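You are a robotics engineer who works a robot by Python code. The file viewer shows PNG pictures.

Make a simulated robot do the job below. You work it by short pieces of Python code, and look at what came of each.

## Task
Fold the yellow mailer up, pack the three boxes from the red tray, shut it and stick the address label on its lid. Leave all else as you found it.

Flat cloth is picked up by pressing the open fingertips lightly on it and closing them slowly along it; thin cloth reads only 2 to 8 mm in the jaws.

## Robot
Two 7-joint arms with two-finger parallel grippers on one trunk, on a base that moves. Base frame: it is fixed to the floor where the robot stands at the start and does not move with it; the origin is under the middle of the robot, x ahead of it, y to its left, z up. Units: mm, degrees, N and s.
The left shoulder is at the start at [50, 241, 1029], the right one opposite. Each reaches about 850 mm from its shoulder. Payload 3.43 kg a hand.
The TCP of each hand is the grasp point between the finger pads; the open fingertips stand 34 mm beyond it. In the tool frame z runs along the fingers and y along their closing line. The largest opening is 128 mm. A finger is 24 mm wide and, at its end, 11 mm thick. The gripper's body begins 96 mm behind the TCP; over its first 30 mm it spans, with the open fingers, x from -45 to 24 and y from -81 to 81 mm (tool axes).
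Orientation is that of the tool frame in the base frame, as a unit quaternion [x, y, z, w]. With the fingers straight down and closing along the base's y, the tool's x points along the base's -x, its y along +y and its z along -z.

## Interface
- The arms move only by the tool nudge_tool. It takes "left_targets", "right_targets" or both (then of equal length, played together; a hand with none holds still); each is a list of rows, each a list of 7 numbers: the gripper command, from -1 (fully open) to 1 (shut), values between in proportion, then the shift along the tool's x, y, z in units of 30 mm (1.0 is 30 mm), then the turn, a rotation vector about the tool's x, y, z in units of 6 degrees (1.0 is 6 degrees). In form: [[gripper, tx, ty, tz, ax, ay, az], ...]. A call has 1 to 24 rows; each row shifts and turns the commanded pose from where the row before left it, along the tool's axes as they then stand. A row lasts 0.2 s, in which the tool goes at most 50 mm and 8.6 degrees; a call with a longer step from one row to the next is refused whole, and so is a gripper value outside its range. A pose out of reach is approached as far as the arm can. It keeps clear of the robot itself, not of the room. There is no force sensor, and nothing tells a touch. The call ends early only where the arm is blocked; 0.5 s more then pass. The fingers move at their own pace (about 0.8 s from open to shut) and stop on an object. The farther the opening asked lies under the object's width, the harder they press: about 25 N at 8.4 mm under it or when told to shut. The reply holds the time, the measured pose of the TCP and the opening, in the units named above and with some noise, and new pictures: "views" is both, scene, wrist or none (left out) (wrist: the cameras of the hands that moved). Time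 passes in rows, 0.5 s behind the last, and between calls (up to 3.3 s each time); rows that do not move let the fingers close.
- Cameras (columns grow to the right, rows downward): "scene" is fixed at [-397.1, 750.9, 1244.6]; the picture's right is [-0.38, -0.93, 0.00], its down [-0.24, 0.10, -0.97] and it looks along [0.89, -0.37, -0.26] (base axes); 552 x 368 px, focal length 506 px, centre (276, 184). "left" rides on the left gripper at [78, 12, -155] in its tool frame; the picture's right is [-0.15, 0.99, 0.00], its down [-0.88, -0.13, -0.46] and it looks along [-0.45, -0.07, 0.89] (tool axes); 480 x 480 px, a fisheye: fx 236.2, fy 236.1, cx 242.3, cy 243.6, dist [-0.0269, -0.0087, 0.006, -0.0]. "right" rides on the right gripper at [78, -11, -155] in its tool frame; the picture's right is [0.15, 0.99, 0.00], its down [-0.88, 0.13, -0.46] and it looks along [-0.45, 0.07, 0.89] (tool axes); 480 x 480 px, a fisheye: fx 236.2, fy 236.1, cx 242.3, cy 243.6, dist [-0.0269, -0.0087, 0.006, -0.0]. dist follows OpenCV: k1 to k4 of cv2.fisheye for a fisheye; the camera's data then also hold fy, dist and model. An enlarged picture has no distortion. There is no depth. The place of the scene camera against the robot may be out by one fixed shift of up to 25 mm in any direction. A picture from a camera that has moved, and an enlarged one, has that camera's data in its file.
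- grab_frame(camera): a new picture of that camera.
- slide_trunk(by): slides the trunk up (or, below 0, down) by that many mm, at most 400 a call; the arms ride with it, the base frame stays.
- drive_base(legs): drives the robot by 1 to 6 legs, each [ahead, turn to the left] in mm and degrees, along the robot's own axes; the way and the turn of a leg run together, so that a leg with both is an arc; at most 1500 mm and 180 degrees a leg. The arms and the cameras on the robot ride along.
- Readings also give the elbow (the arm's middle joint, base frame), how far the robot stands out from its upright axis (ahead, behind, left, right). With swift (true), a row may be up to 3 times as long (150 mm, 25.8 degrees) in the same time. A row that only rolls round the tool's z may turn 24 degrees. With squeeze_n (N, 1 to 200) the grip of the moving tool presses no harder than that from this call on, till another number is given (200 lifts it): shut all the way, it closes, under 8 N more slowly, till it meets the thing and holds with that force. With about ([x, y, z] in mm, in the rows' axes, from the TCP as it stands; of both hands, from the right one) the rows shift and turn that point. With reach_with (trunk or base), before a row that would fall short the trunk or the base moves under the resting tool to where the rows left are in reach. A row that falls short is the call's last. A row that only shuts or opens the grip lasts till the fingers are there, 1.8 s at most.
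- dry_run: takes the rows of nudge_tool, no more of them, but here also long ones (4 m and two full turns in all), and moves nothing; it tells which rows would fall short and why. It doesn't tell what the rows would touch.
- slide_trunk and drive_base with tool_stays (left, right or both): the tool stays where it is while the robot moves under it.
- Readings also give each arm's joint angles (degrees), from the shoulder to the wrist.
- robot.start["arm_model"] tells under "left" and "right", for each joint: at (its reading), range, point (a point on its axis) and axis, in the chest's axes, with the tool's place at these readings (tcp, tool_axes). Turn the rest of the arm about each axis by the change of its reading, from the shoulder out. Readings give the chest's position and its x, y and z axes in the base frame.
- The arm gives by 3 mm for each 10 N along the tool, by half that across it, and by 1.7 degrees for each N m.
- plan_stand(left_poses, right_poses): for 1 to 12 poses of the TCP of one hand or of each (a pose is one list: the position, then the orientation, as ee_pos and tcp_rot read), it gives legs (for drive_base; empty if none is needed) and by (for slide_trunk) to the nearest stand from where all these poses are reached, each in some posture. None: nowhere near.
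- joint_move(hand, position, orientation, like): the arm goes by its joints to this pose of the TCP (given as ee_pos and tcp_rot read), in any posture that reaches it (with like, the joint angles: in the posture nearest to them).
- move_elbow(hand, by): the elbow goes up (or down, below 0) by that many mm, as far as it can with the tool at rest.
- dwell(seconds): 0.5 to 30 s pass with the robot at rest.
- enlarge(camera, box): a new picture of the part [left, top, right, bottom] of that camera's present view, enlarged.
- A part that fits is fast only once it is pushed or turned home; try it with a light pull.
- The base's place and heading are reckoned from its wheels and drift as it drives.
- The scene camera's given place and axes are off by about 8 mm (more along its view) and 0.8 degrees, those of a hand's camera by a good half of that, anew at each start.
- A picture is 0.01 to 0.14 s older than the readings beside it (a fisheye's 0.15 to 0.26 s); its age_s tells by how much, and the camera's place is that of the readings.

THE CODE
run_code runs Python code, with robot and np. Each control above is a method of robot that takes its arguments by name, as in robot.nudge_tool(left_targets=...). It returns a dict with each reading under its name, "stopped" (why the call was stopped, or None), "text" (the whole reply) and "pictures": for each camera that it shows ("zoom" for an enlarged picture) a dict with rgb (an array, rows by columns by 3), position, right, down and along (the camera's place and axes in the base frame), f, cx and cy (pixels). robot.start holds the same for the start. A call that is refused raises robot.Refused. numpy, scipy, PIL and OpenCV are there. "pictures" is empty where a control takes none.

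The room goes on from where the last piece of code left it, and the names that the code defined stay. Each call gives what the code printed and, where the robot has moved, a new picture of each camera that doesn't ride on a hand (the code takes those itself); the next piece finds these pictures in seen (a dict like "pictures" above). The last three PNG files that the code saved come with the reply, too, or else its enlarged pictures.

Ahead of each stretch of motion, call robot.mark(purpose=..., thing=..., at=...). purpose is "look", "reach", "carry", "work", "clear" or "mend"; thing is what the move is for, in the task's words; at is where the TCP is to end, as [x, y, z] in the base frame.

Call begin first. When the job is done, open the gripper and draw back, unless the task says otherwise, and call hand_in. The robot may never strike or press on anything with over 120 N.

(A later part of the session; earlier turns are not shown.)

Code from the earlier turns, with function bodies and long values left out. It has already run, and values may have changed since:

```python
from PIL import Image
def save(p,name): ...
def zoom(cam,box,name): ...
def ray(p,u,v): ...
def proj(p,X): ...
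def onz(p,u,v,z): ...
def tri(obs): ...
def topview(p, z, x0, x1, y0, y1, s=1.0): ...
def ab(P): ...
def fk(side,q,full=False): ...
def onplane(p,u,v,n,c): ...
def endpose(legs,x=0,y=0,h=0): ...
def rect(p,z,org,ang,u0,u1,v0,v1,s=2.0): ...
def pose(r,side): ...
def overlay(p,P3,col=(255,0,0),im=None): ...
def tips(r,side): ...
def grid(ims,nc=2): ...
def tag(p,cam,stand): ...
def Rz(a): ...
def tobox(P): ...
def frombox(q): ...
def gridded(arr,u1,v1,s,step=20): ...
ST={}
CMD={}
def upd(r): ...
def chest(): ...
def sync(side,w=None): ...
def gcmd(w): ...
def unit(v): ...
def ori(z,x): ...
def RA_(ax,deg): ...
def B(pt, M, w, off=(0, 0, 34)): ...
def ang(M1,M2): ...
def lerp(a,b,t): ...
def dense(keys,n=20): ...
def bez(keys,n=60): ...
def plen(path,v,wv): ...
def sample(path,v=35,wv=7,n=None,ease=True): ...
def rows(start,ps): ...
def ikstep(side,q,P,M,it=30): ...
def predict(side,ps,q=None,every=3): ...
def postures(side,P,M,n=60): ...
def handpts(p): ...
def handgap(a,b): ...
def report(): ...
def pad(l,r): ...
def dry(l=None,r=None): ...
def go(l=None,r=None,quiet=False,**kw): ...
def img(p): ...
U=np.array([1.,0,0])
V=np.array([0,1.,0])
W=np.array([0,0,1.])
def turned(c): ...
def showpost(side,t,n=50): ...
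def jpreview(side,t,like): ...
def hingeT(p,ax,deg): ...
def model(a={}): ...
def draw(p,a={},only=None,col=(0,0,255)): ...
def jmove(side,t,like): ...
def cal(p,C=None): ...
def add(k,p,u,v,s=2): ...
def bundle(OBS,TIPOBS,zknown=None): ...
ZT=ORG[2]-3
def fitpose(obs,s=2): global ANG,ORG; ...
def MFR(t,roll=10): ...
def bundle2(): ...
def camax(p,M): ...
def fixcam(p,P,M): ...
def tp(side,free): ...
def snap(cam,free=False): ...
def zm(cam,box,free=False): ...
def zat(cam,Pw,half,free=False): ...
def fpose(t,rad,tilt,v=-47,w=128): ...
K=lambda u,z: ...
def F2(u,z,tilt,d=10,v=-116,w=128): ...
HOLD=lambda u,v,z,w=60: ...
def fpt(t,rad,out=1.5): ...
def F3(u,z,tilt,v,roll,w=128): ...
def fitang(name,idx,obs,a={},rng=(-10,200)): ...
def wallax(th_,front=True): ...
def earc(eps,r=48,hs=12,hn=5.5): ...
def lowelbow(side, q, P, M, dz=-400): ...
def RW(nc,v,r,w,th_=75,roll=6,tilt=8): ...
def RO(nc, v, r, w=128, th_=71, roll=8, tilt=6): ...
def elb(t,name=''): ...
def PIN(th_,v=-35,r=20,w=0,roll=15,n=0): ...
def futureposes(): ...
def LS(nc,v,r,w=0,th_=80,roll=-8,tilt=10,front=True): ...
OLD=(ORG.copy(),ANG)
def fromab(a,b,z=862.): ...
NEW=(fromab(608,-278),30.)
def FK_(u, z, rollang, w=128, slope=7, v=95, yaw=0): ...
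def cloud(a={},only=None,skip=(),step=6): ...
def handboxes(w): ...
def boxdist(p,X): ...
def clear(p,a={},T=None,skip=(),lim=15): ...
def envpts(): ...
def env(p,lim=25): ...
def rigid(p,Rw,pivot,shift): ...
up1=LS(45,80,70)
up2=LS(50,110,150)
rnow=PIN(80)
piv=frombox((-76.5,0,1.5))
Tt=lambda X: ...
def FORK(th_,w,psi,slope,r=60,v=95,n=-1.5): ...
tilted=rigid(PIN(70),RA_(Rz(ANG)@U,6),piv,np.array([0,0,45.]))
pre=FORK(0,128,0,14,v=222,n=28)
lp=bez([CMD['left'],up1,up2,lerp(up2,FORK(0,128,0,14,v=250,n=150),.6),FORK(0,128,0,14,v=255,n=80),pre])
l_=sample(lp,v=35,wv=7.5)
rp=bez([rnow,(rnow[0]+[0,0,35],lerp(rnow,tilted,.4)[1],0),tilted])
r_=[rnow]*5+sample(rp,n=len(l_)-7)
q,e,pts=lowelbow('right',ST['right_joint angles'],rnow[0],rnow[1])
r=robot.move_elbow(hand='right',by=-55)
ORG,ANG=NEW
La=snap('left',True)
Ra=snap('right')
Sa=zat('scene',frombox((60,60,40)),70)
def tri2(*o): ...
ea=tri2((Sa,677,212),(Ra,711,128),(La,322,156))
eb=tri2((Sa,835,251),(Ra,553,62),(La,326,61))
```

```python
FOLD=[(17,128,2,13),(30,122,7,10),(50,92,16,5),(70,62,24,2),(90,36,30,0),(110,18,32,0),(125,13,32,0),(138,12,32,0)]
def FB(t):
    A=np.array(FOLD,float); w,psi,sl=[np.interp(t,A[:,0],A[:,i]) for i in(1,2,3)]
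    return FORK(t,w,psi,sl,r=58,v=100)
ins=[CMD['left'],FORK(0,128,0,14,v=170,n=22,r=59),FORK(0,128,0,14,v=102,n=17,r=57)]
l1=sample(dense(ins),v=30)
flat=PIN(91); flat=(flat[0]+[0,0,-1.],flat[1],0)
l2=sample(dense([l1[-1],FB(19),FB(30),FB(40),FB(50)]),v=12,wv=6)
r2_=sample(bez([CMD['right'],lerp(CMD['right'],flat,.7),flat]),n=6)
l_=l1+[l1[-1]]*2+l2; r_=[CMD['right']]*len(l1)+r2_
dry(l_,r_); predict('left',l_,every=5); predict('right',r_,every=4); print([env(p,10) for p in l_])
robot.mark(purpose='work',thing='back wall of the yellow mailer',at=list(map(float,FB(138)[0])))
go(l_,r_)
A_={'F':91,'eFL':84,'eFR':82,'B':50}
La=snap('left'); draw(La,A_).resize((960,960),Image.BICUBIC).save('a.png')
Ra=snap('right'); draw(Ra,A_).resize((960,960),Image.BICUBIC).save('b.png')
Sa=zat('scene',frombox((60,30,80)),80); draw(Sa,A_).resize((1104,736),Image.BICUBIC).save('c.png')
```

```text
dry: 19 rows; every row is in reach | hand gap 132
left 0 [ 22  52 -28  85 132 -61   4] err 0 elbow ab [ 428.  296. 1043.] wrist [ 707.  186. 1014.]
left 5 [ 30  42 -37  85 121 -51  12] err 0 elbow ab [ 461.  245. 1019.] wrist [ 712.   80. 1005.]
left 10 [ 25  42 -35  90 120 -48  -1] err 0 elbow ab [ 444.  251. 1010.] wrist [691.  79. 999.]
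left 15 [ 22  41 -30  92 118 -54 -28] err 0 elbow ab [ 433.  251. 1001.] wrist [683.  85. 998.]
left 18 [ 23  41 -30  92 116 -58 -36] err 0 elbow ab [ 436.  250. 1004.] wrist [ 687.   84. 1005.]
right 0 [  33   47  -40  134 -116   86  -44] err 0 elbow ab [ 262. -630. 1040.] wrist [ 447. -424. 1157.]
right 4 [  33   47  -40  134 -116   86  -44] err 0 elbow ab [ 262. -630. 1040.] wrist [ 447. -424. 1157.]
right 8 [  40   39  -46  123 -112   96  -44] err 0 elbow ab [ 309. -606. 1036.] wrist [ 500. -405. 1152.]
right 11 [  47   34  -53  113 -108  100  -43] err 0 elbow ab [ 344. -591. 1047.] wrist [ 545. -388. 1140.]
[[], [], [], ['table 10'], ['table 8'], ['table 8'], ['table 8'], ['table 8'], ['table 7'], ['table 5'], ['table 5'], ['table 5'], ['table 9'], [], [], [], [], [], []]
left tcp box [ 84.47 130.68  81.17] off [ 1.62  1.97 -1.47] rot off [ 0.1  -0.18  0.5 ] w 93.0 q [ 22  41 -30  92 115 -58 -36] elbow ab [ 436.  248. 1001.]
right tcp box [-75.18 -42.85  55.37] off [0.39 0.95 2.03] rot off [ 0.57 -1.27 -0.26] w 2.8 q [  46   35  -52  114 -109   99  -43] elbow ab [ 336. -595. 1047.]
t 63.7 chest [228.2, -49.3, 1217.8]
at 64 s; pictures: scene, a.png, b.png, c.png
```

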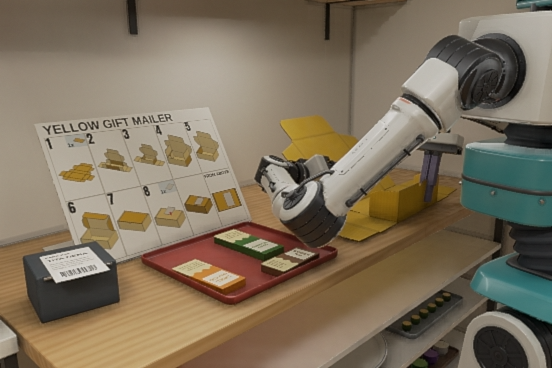

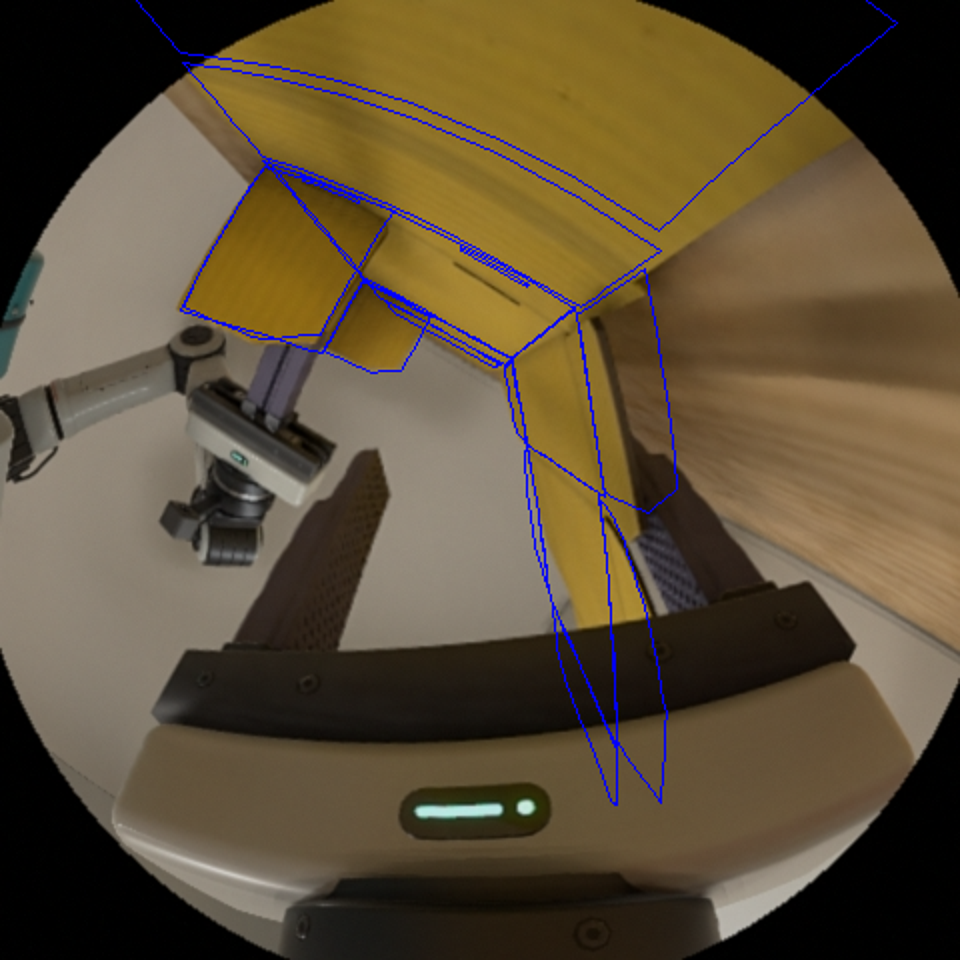

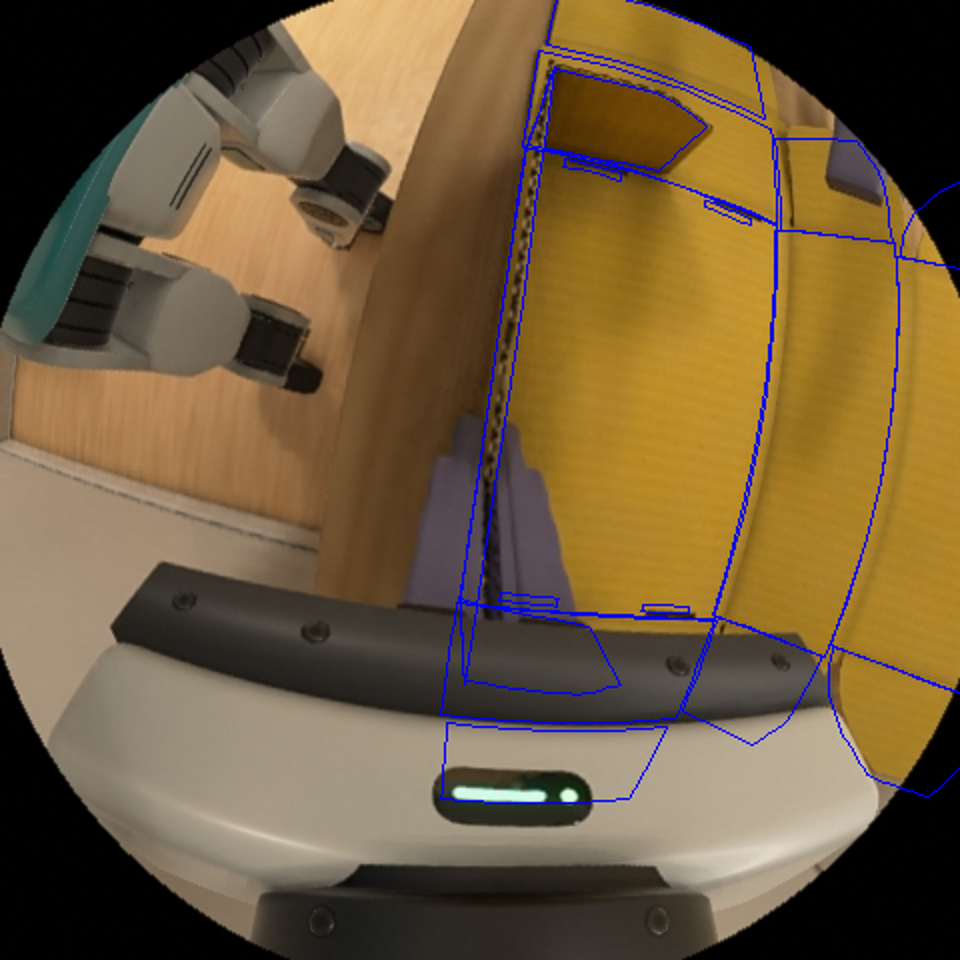

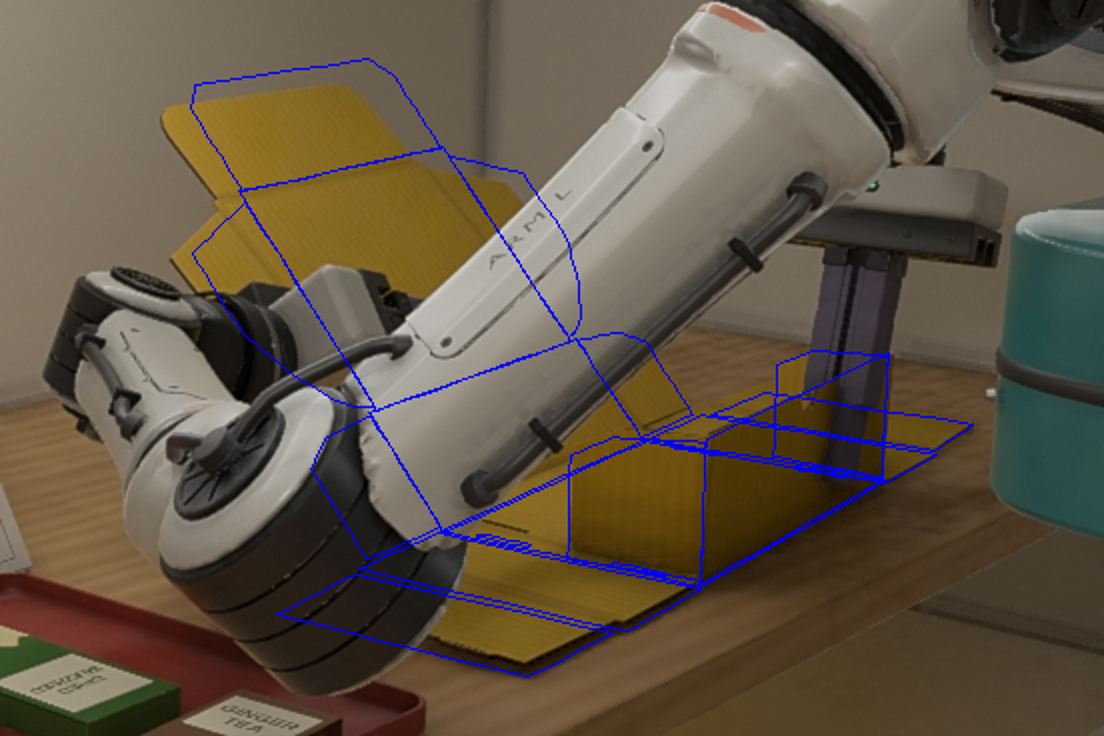

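```python
l_=sample(dense([FB(t) for t in(50,60,70,80,90,100,104)]),v=12,wv=6.5)
dry(l=l_); go(l=l_)
A_={'F':91,'eFL':84,'eFR':82,'B':104}
La=snap('left'); draw(La,A_).resize((960,960),Image.BICUBIC).save('a.png')
Ra=snap('right'); draw(Ra,A_).resize((960,960),Image.BICUBIC).save('b.png')
Sa=zat('scene',frombox((60,30,120)),90); draw(Sa,A_).resize((1104,736),Image.BICUBIC).save('c.png')
```

```text
dry: 10 rows; every row is in reach | hand gap 143
left tcp box [ 48.48 129.74  73.67] off [0.19 0.72 1.17] rot off [-0.21 -0.26 -0.06] w 23.4 q [ 18  50 -35 116  79 -43 -49] elbow ab [ 414.  290. 1027.]
right tcp box [-76.6  -44.11  55.67] off [-1.03 -0.31  2.33] rot off [ 0.01 -0.61  0.4 ] w 2.8 q [  47   35  -52  113 -108  100  -44] elbow ab [ 342. -591. 1047.]
t 66.8 chest [228.1, -49.4, 1218.6]
at 67 s; pictures: scene, a.png, b.png, c.png
```

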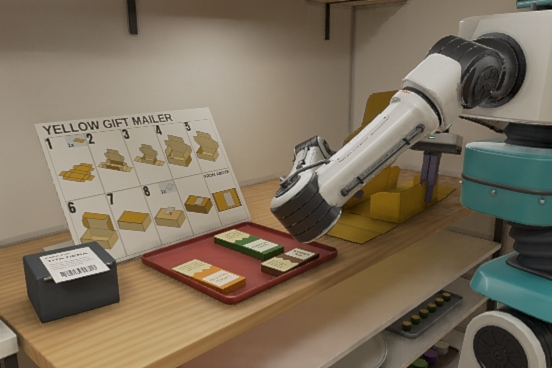

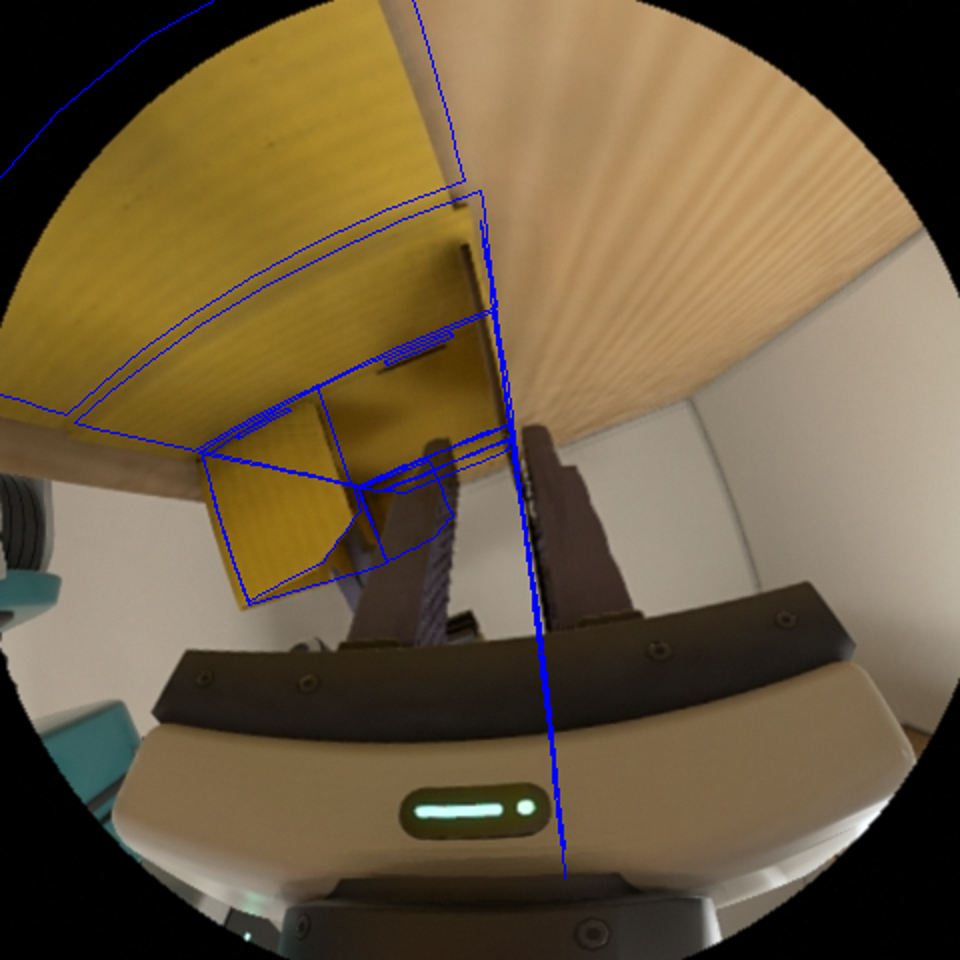

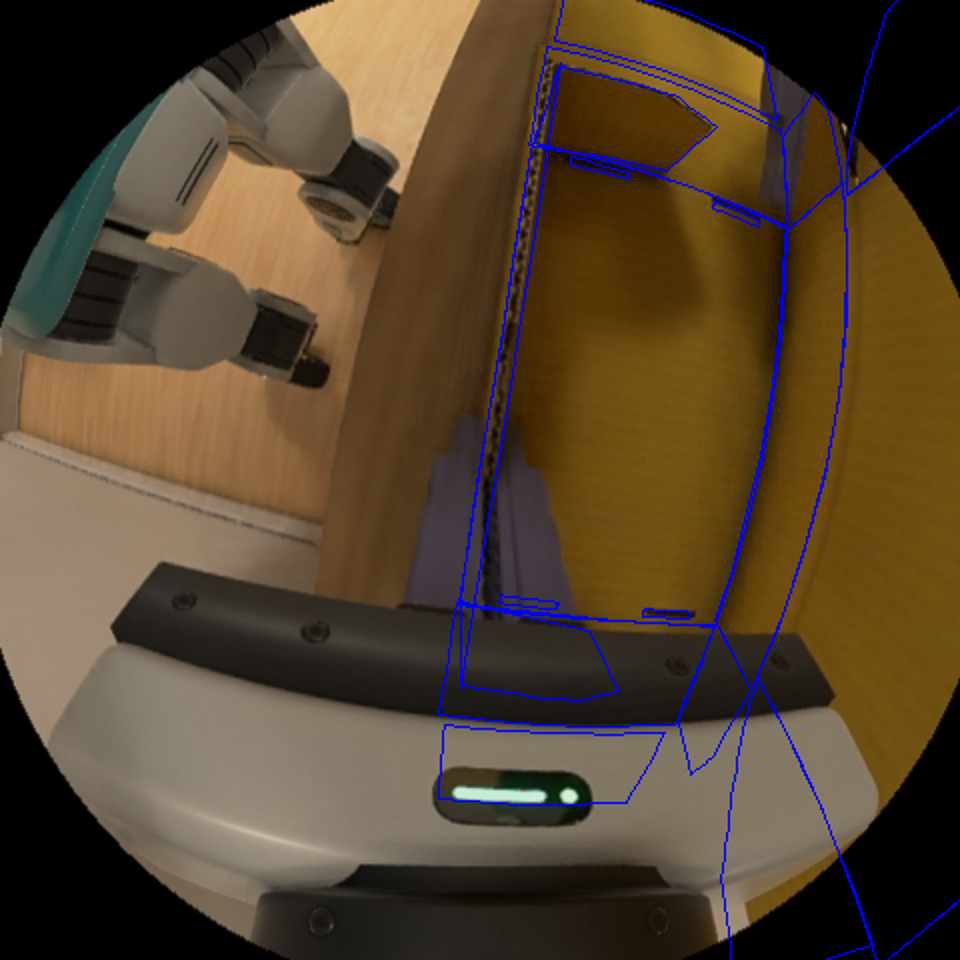

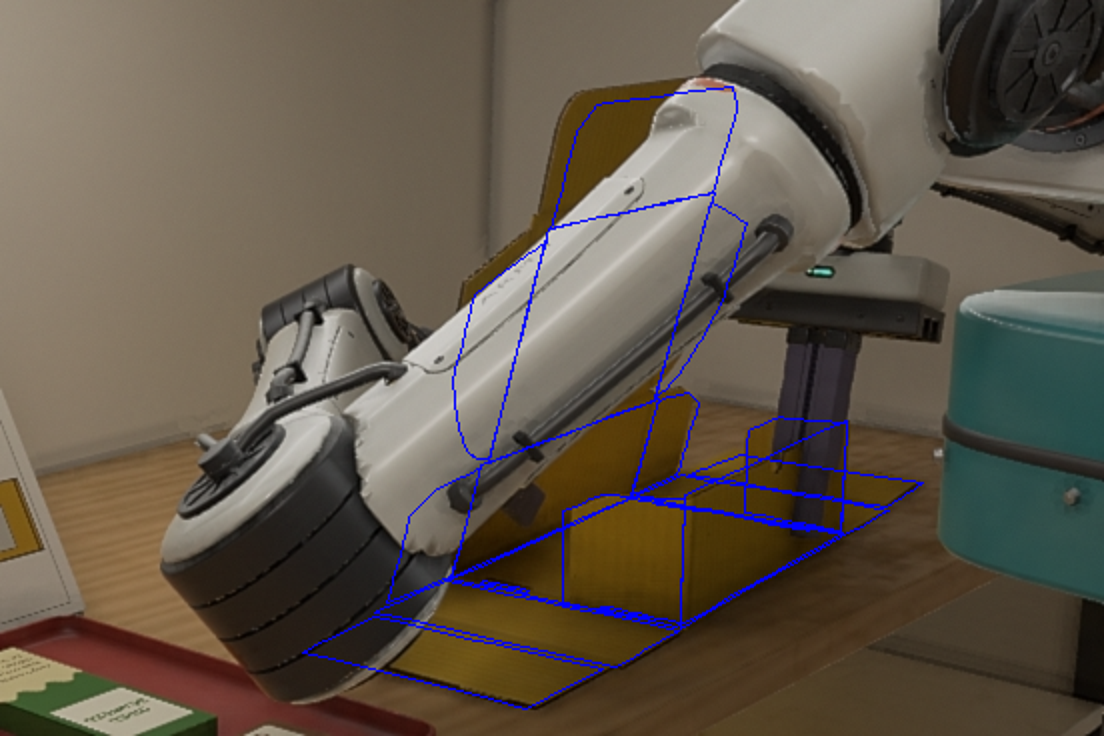

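```python
def PINZ(t): p=PIN(t); return (p[0]+[0,0,-1.],p[1],0)
r_=[PINZ(t) for t in(87,81,75,70,66,63,62,62)]
l_=[FB(t) for t in(107,112,118,124,129,134,137,138)]
dry(l_,r_); predict('right',r_,every=7); predict('left',l_,every=7)
for i in(3,5,7): print(clear(r_[i],{'B':[107,112,118,124,129,134,137,138][i]},skip=('F','base')),clear(l_[i],{'F':62,'eFL':84},skip=('B','eBL','Lid','DL')),env(l_[i],15))
```

```text
dry: 8 rows; every row is in reach | hand gap 147
right 0 [  45   36  -52  117 -111   97  -43] err 0 elbow ab [ 331. -598. 1044.] wrist [ 526. -390. 1140.]
right 7 [  28   51  -52  138 -137   76  -41] err 0 elbow ab [ 238. -638. 1043.] wrist [ 409. -400. 1107.]
left 0 [ 17  50 -35 118  76 -41 -49] err 0 elbow ab [ 411.  292. 1026.] wrist [ 591.   51. 1049.]
left 7 [ -2  48 -34 125  38 -22 -54] err 0 elbow ab [ 344.  297. 1002.] wrist [505.  44. 992.]
['Lid/rail 7', 'T/housing -1', 'DR/housing 14'] [] []
['Lid/rail -7', 'T/housing -20'] ['eFL/f-thick 11'] []
['Lid/rail -2', 'T/housing -21'] ['base/f- 15', 'eFL/f-thick 6', 'IL/rail 9'] ['table 9']
at 67 s; pictures: scene
```

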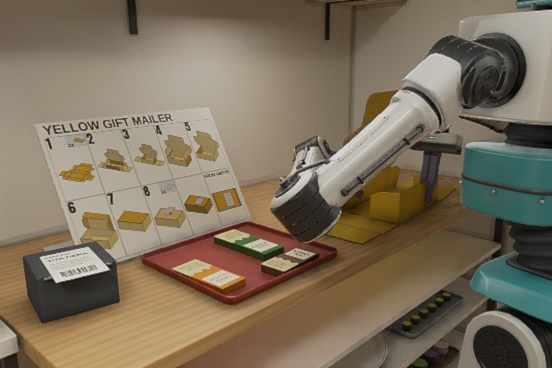

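```python
r_=[PINZ(t) for t in(87,81,75,70,66,65)]
l_=[FB(t) for t in(107,112,118,124,128,130)]
go(l_,r_)
A_={'F':65,'eFL':84,'eFR':82,'B':130}
La=snap('left'); draw(La,A_).resize((960,960),Image.BICUBIC).save('a.png')
Sa=zat('scene',frombox((0,30,120)),80); draw(Sa,A_).resize((1104,736),Image.BICUBIC).save('c.png')
```

```text
left tcp box [ 24.61 129.21  56.77] off [0.66 0.37 0.12] rot off [-0.08 -0.22  0.09] w 13.6 q [  3  50 -35 125  47 -27 -52] elbow ab [ 369.  299. 1011.]
right tcp box [-99.76 -43.21  50.37] off [-0.93  0.59  1.98] rot off [-0.   -0.05  0.08] w 2.6 q [  32   50  -52  137 -132   79  -41] elbow ab [ 248. -636. 1043.]
t 68.6 chest [228.0, -49.5, 1218.6]
at 69 s; pictures: scene, a.png, c.png
```

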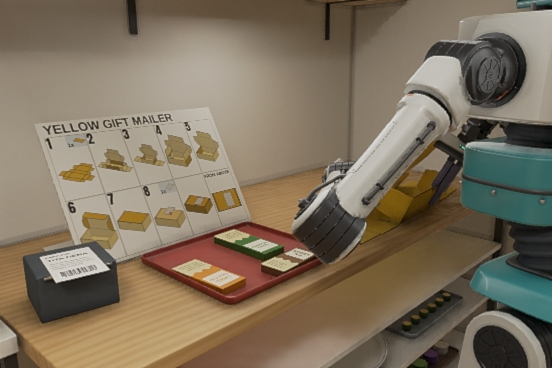

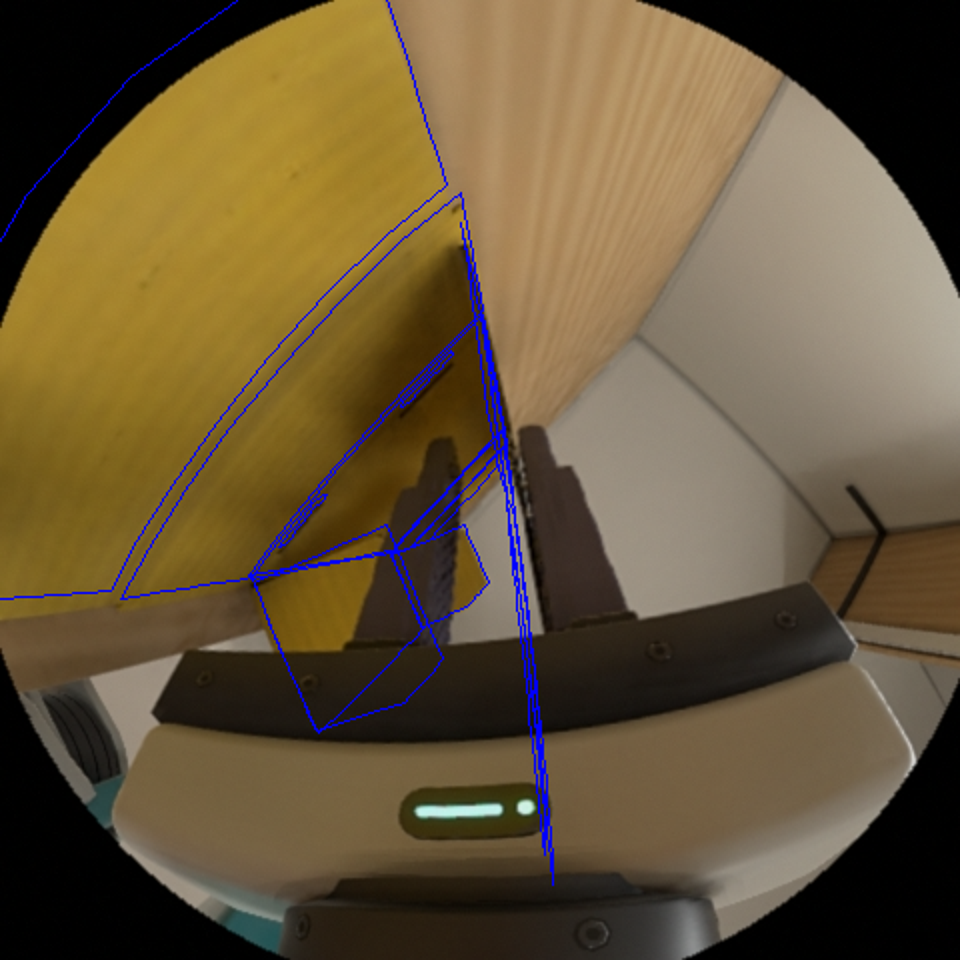

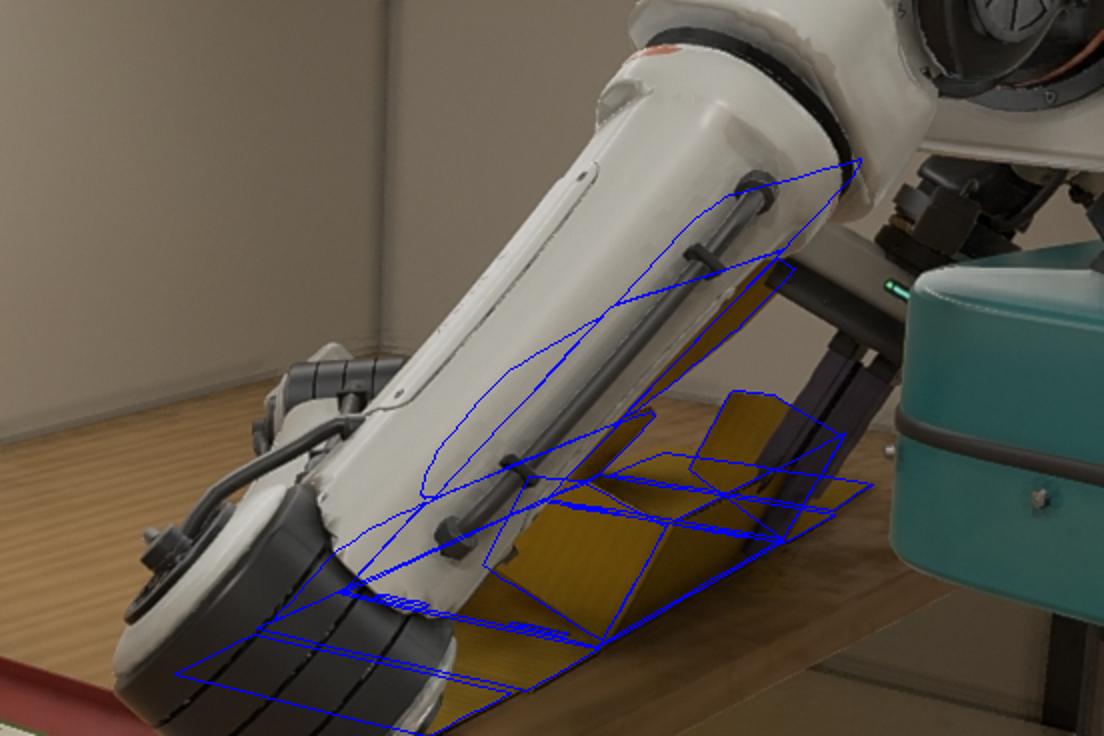

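```python
FOLD.append((142,12,32,0))
go(l=[FB(t) for t in(134,137,139,140)])
La=snap('left'); draw(La,{'F':65,'eFL':84,'eFR':82,'B':139}).resize((960,960),Image.BICUBIC).save('a.png')
r=robot.dwell(seconds=4); upd(r)
def FO(t,back=0,w=14,n=-1.5):
    p=FORK(t,w,32,0,r=58,v=100,n=n); return (p[0]-p[1][:,2]*back,p[1],p[2])
l_=sample(dense([CMD['left']]+[FO(t) for t in(125,110,95,82)]+[FO(74,15,20,-4),FO(70,45,30,-10)]),v=20,wv=7.5)
r_=[PINZ(65)]*3+[PINZ(t) for t in(67,71,75,78,80)]
dry(l_,r_); print([env(p,10) for p in l_])
go(l_,r_)
A_={'F':80,'eFL':84,'eFR':82,'B':68}
La=snap('left',True); Ra=snap('right'); draw(Ra,A_).resize((960,960),Image.BICUBIC).save('b.png')
Sa=zat('scene',frombox((60,30,120)),90); draw(Sa,A_).resize((1104,736),Image.BICUBIC).save('c.png')
```

```text
left tcp box [ 18.42 129.08  49.47] off [3.05 0.25 2.55] rot off [-0.37 -0.15  0.26] w 13.6 q [ -3  47 -34 124  36 -20 -55] elbow ab [340. 299. 999.]
right tcp box [-101.36  -43.78   50.07] off [-2.53  0.02  1.68] rot off [-0.06 -0.24  0.67] w 2.8 q [  31   50  -52  137 -132   78  -42] elbow ab [ 247. -636. 1046.]
t 70.1 chest [227.9, -49.4, 1218.7]
dry: 12 rows; every row is in reach | hand gap 147
[[], [], [], [], [], [], [], [], [], [], [], []]
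left tcp box [105.81 166.85  96.27] off [-0.14 -0.15 -0.79] rot off [ 0.06 -0.   -0.04] w 29.6 q [ 36  46 -35  89 109 -70 -45] elbow ab [ 473.  259. 1044.]
right tcp box [-85.71 -42.08  54.07] off [-0.04  1.72  1.53] rot off [-0.36 -0.63  0.04] w 2.7 q [  42   41  -52  125 -117   92  -42] elbow ab [ 307. -614. 1046.]
t 77.6 chest [228.1, -49.4, 1218.6]
at 78 s; pictures: scene, a.png, b.png, c.png
```

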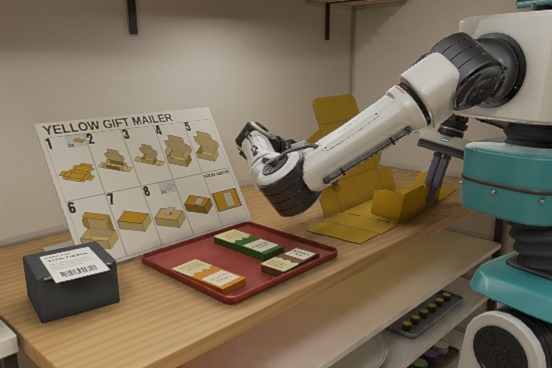

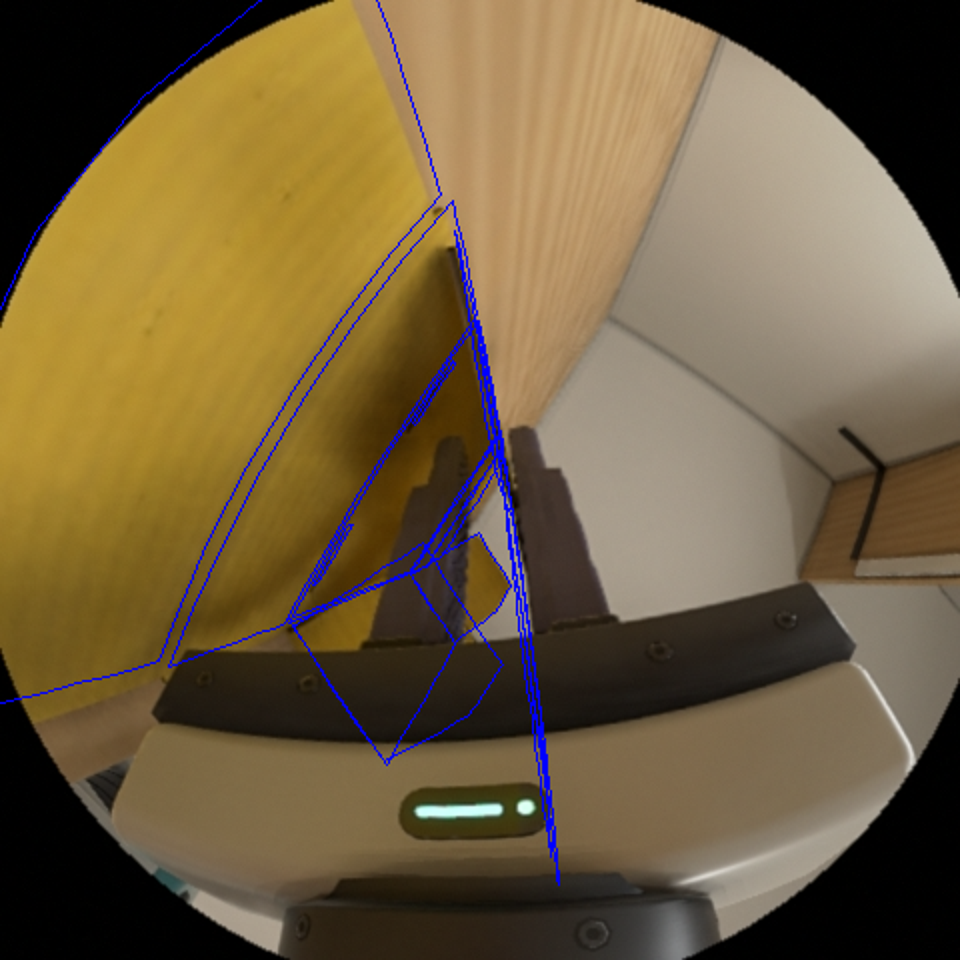

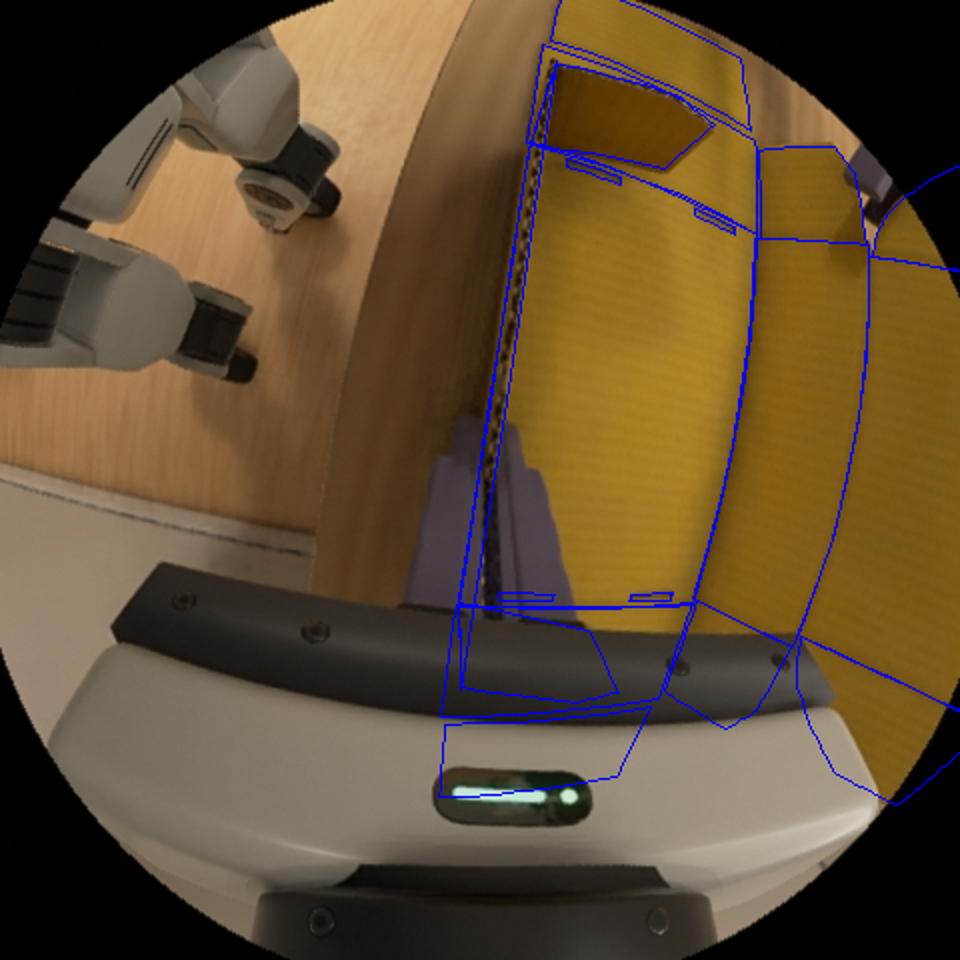

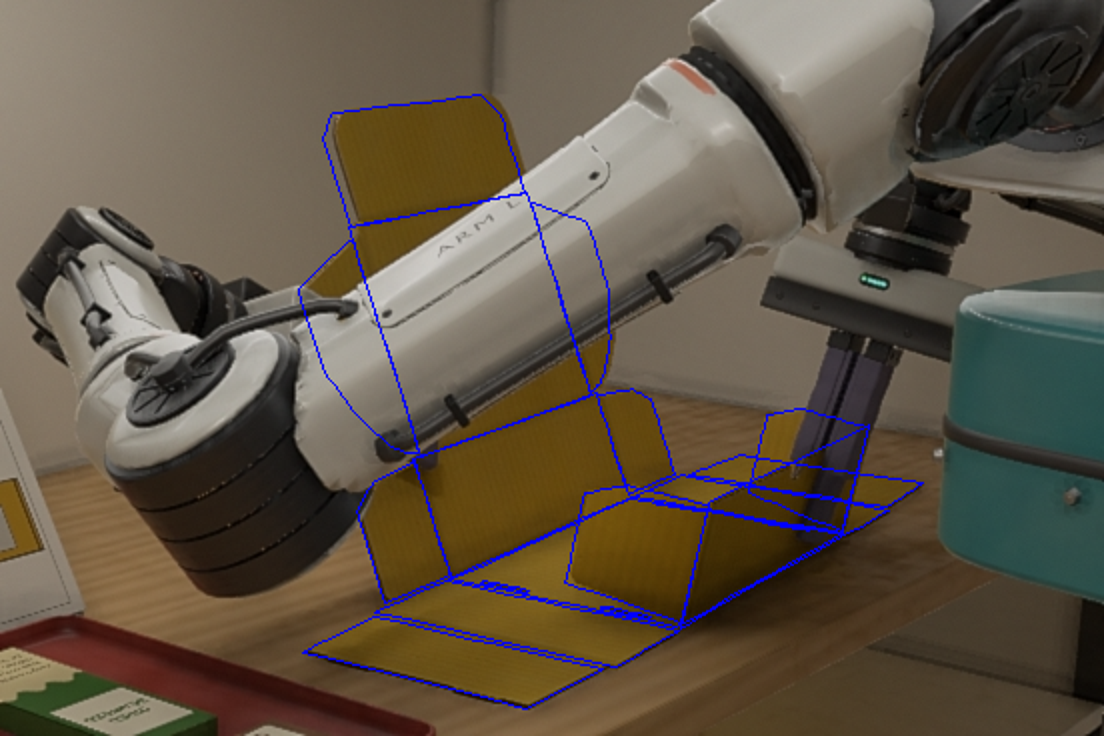

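```python
def earstick(side,eps,M,th_=68,e=47,r=46,extra=0):
    s=1 if side=='L' else -1; h,rr,nn=wallax(th_,False); a=np.radians(eps)
    d=s*V*np.cos(a)+nn*np.sin(a); o=s*V*np.sin(a)-nn*np.cos(a)
    X=cloud({'B':th_,'eB'+side:eps},only=['eB'+side],step=3)['eB'+side]@Rz(ANG).T+[ORG[0],ORG[1],ZT]
    for dist in np.arange(60,5,-0.5):
        p=B(h+s*V*118+d*e+rr*r+o*dist,M,0,(0,0,28))
        if boxdist(p,X)[0]<1.5+extra: break
    return p
M0_=Rz(-ANG)@FORK(78,0,40,0)[1]; M1_=RA_(V,-8)@RA_(U,-14)@ori(-W,V)
def Mi(t): return lerp((np.zeros(3),M0_,0),(np.zeros(3),M1_,0),min(t,1))[1]
EPS=(0,20,40,60,80,100,120,140,155,168)
sw=[earstick('L',e,Mi(0.15+e/110),r=46 if e<100 else 42) for e in EPS]
p1=FO(70,80,20,-6); p2=earstick('L',0,Mi(0),r=80,e=62,extra=8); p3=earstick('L',0,Mi(.1),extra=7)
p2=B(wallax(68,False)[0]+wallax(68,False)[1]*80+wallax(68,False)[2]*-24+V*180,Mi(0),0,(0,0,28))
l_=sample(dense([CMD['left'],p1]),v=22)+[(p1[0]+[0,0,0],p1[1],0)][:0]+sample(dense([p1,p2,p3]+sw),v=17,wv=7)
dry(l=l_); predict('left',l_,every=4)
A_={'F':80,'eFL':84,'eFR':82,'B':68}
for i,p in enumerate(l_): print(i,np.round(tobox(p[0]+p[1]@np.array([0,0,34]))),round(p[2]),env(p,15),clear(p,A_,skip=('eBL',),lim=8))
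```

```text
dry: 19 rows; every row is in reach | hand gap 79
left 0 [ 36  48 -34  89 111 -72 -46] err 0 elbow ab [ 471.  268. 1052.] wrist [ 729.  115. 1082.]
left 4 [ 39  48 -37  87 103 -73 -50] err 0 elbow ab [ 481.  266. 1062.] wrist [ 739.  113. 1089.]
left 8 [ 41  50 -44 101  89 -71 -36] err 0 elbow ab [ 481.  273. 1070.] wrist [ 692.   62. 1108.]
left 12 [ 54  41 -56 115  66 -89 -10] err 0 elbow ab [ 528.  223. 1084.] wrist [ 618.  -51. 1169.]
left 16 [ 59  28 -62 107  60 -93  -6] err 0 elbow ab [ 556.  155. 1082.] wrist [ 617. -127. 1167.]
left 18 [ 60  26 -63 103  59 -92  -8] err 0 elbow ab [ 559.  144. 1082.] wrist [ 631. -137. 1162.]
0 [103. 153.  89.] 25 [] ['DL/f+ 4']
1 [107. 168.  97.] 20 [] ['DL/f+ 4']
2 [112. 170.  89.] 15 [] []
3 [121. 173.  74.] 6 [] []
4 [127. 174.  59.] 0 [] []
5 [124. 167.  44.] 0 [] []
6 [121. 161.  30.] 0 [] []
7 [107. 161.  34.] 0 [] []
8 [ 94. 164.  39.] 0 [] []
9 [ 82. 163.  44.] 0 [] []
10 [ 71. 158.  48.] 0 [] []
11 [ 61. 150.  52.] 0 [] []
12 [ 54. 140.  55.] 0 [] []
13 [ 49. 128.  53.] 0 [] []
14 [ 47. 113.  53.] 0 [] []
15 [51. 98. 52.] 0 [] []
16 [58. 84. 49.] 0 [] []
17 [67. 77. 45.] 0 [] []
18 [71. 74. 44.] 0 [] []
at 78 s; pictures: scene
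```

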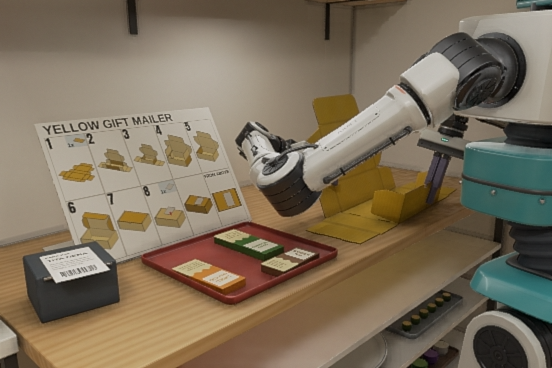

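```python
l_=[(p[0],p[1],(15 if i==0 else 0)) for i,p in enumerate(l_)]
print([clear((p[0],p[1],8),A_,lim=10) for p in l_[1:6]])
robot.mark(purpose='work',thing='back left ear of the yellow mailer',at=list(map(float,l_[-1][0])))
go(l=l_)
A_={'F':80,'eFL':84,'eFR':82,'B':65,'eBL':164}
La=snap('left'); draw(La,A_).resize((960,960),Image.BICUBIC).save('a.png')
Ra=snap('right'); draw(Ra,A_).resize((960,960),Image.BICUBIC).save('b.png')
```

```text
[['DL/f+ 3'], ['DL/f+ 9'], ['eBL/f- 6'], ['eBL/f- 10'], ['eBL/f- 10']]
left tcp box [67.08 82.17 80.37] off [0.84 0.35 4.05] rot off [-1.03 -0.76  0.41] w 0.0 q [ 59  26 -61 104  58 -92  -8] elbow ab [ 556.  147. 1077.]
right tcp box [-86.99 -47.69  53.77] off [-1.31 -3.89  1.23] rot off [-0.65  0.15 -1.85] w 10.9 q [  42   41  -52  124 -117   93  -40] elbow ab [ 307. -614. 1046.]
t 81.9 chest [227.5, -49.8, 1218.1]
at 82 s; pictures: scene, a.png, b.png
```

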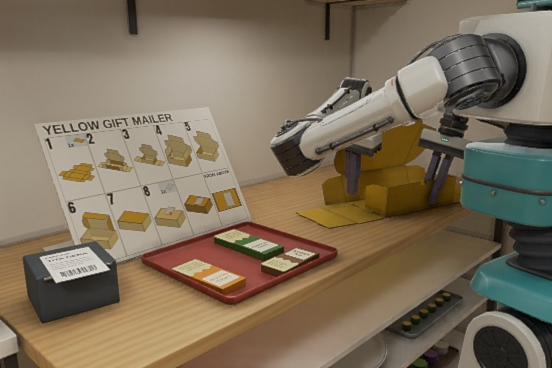

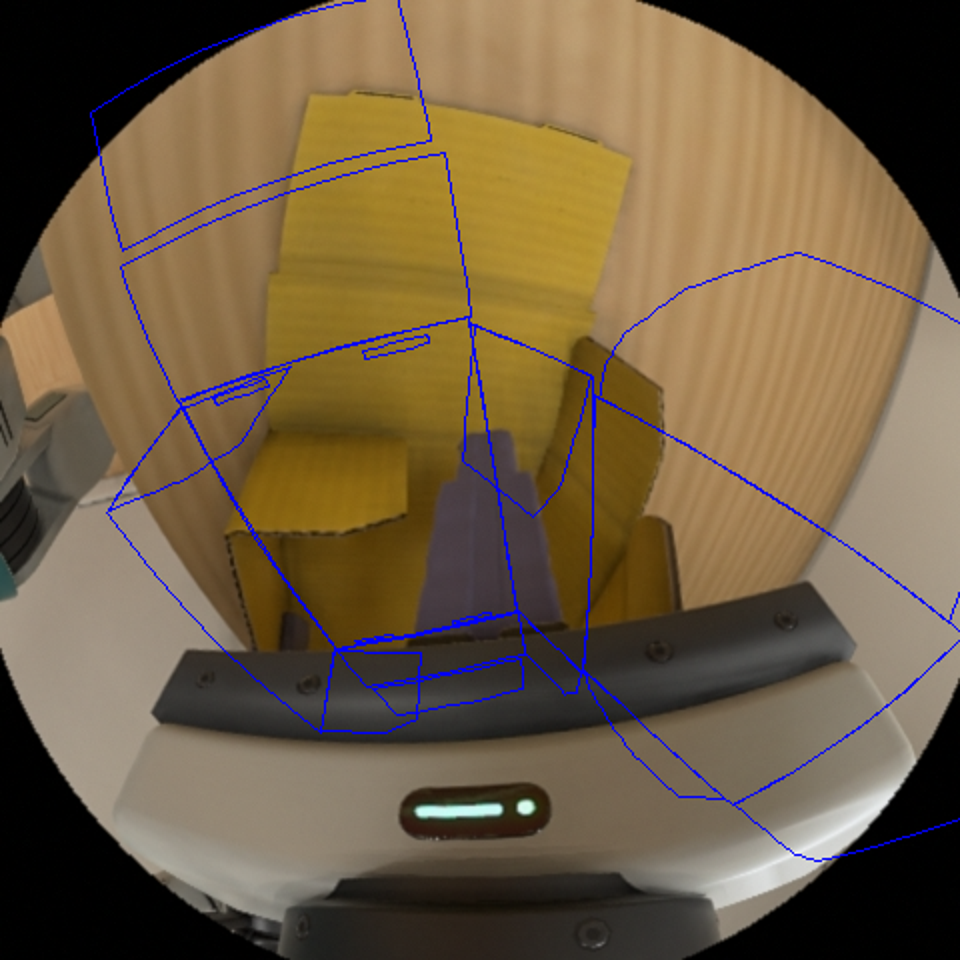

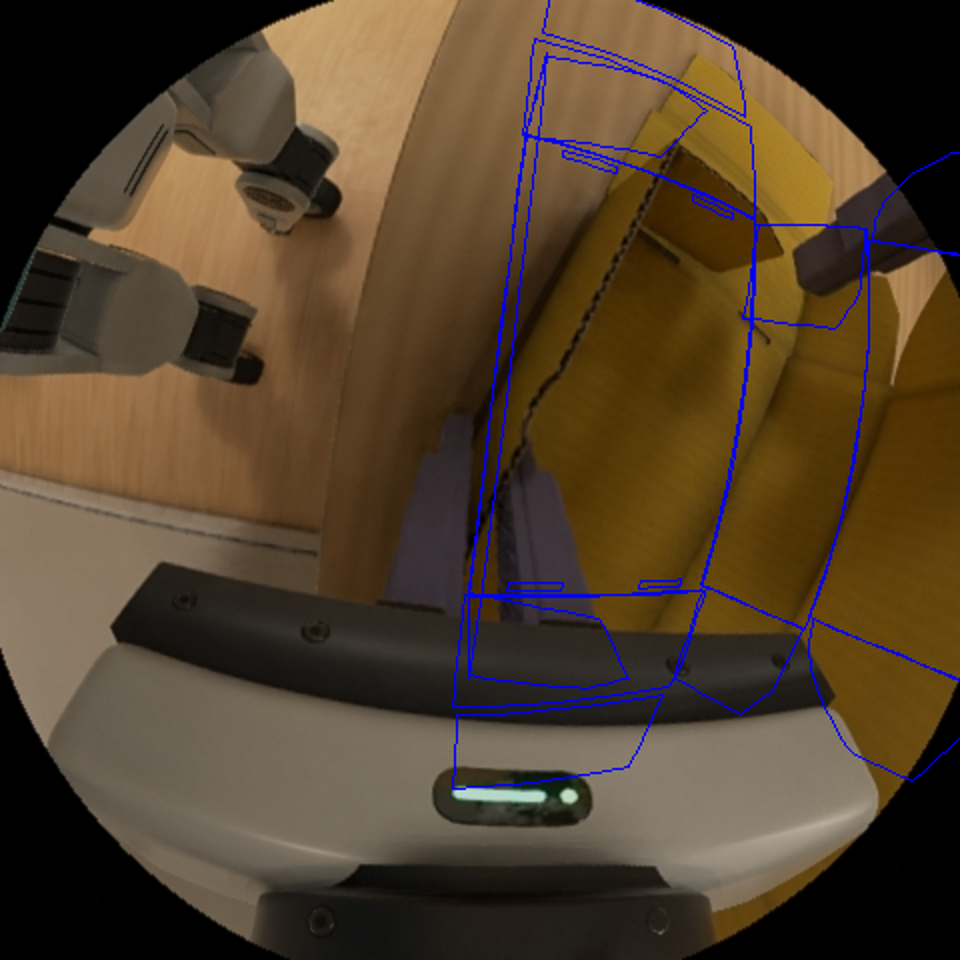

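```python
Sa=zm('scene',[300,90,480,240]); img(Sa).resize((1104,736),Image.BICUBIC).save('a.png')
Sb=zm('scene',[320,105,400,185]); img(Sb).resize((1104,736),Image.BICUBIC).save('b.png')
Lz=zm('left',[230,140,410,320]); img(Lz).resize((960,960),Image.BICUBIC).save('c.png')
```

```text
at 82 s; pictures: a.png, b.png, c.png
```

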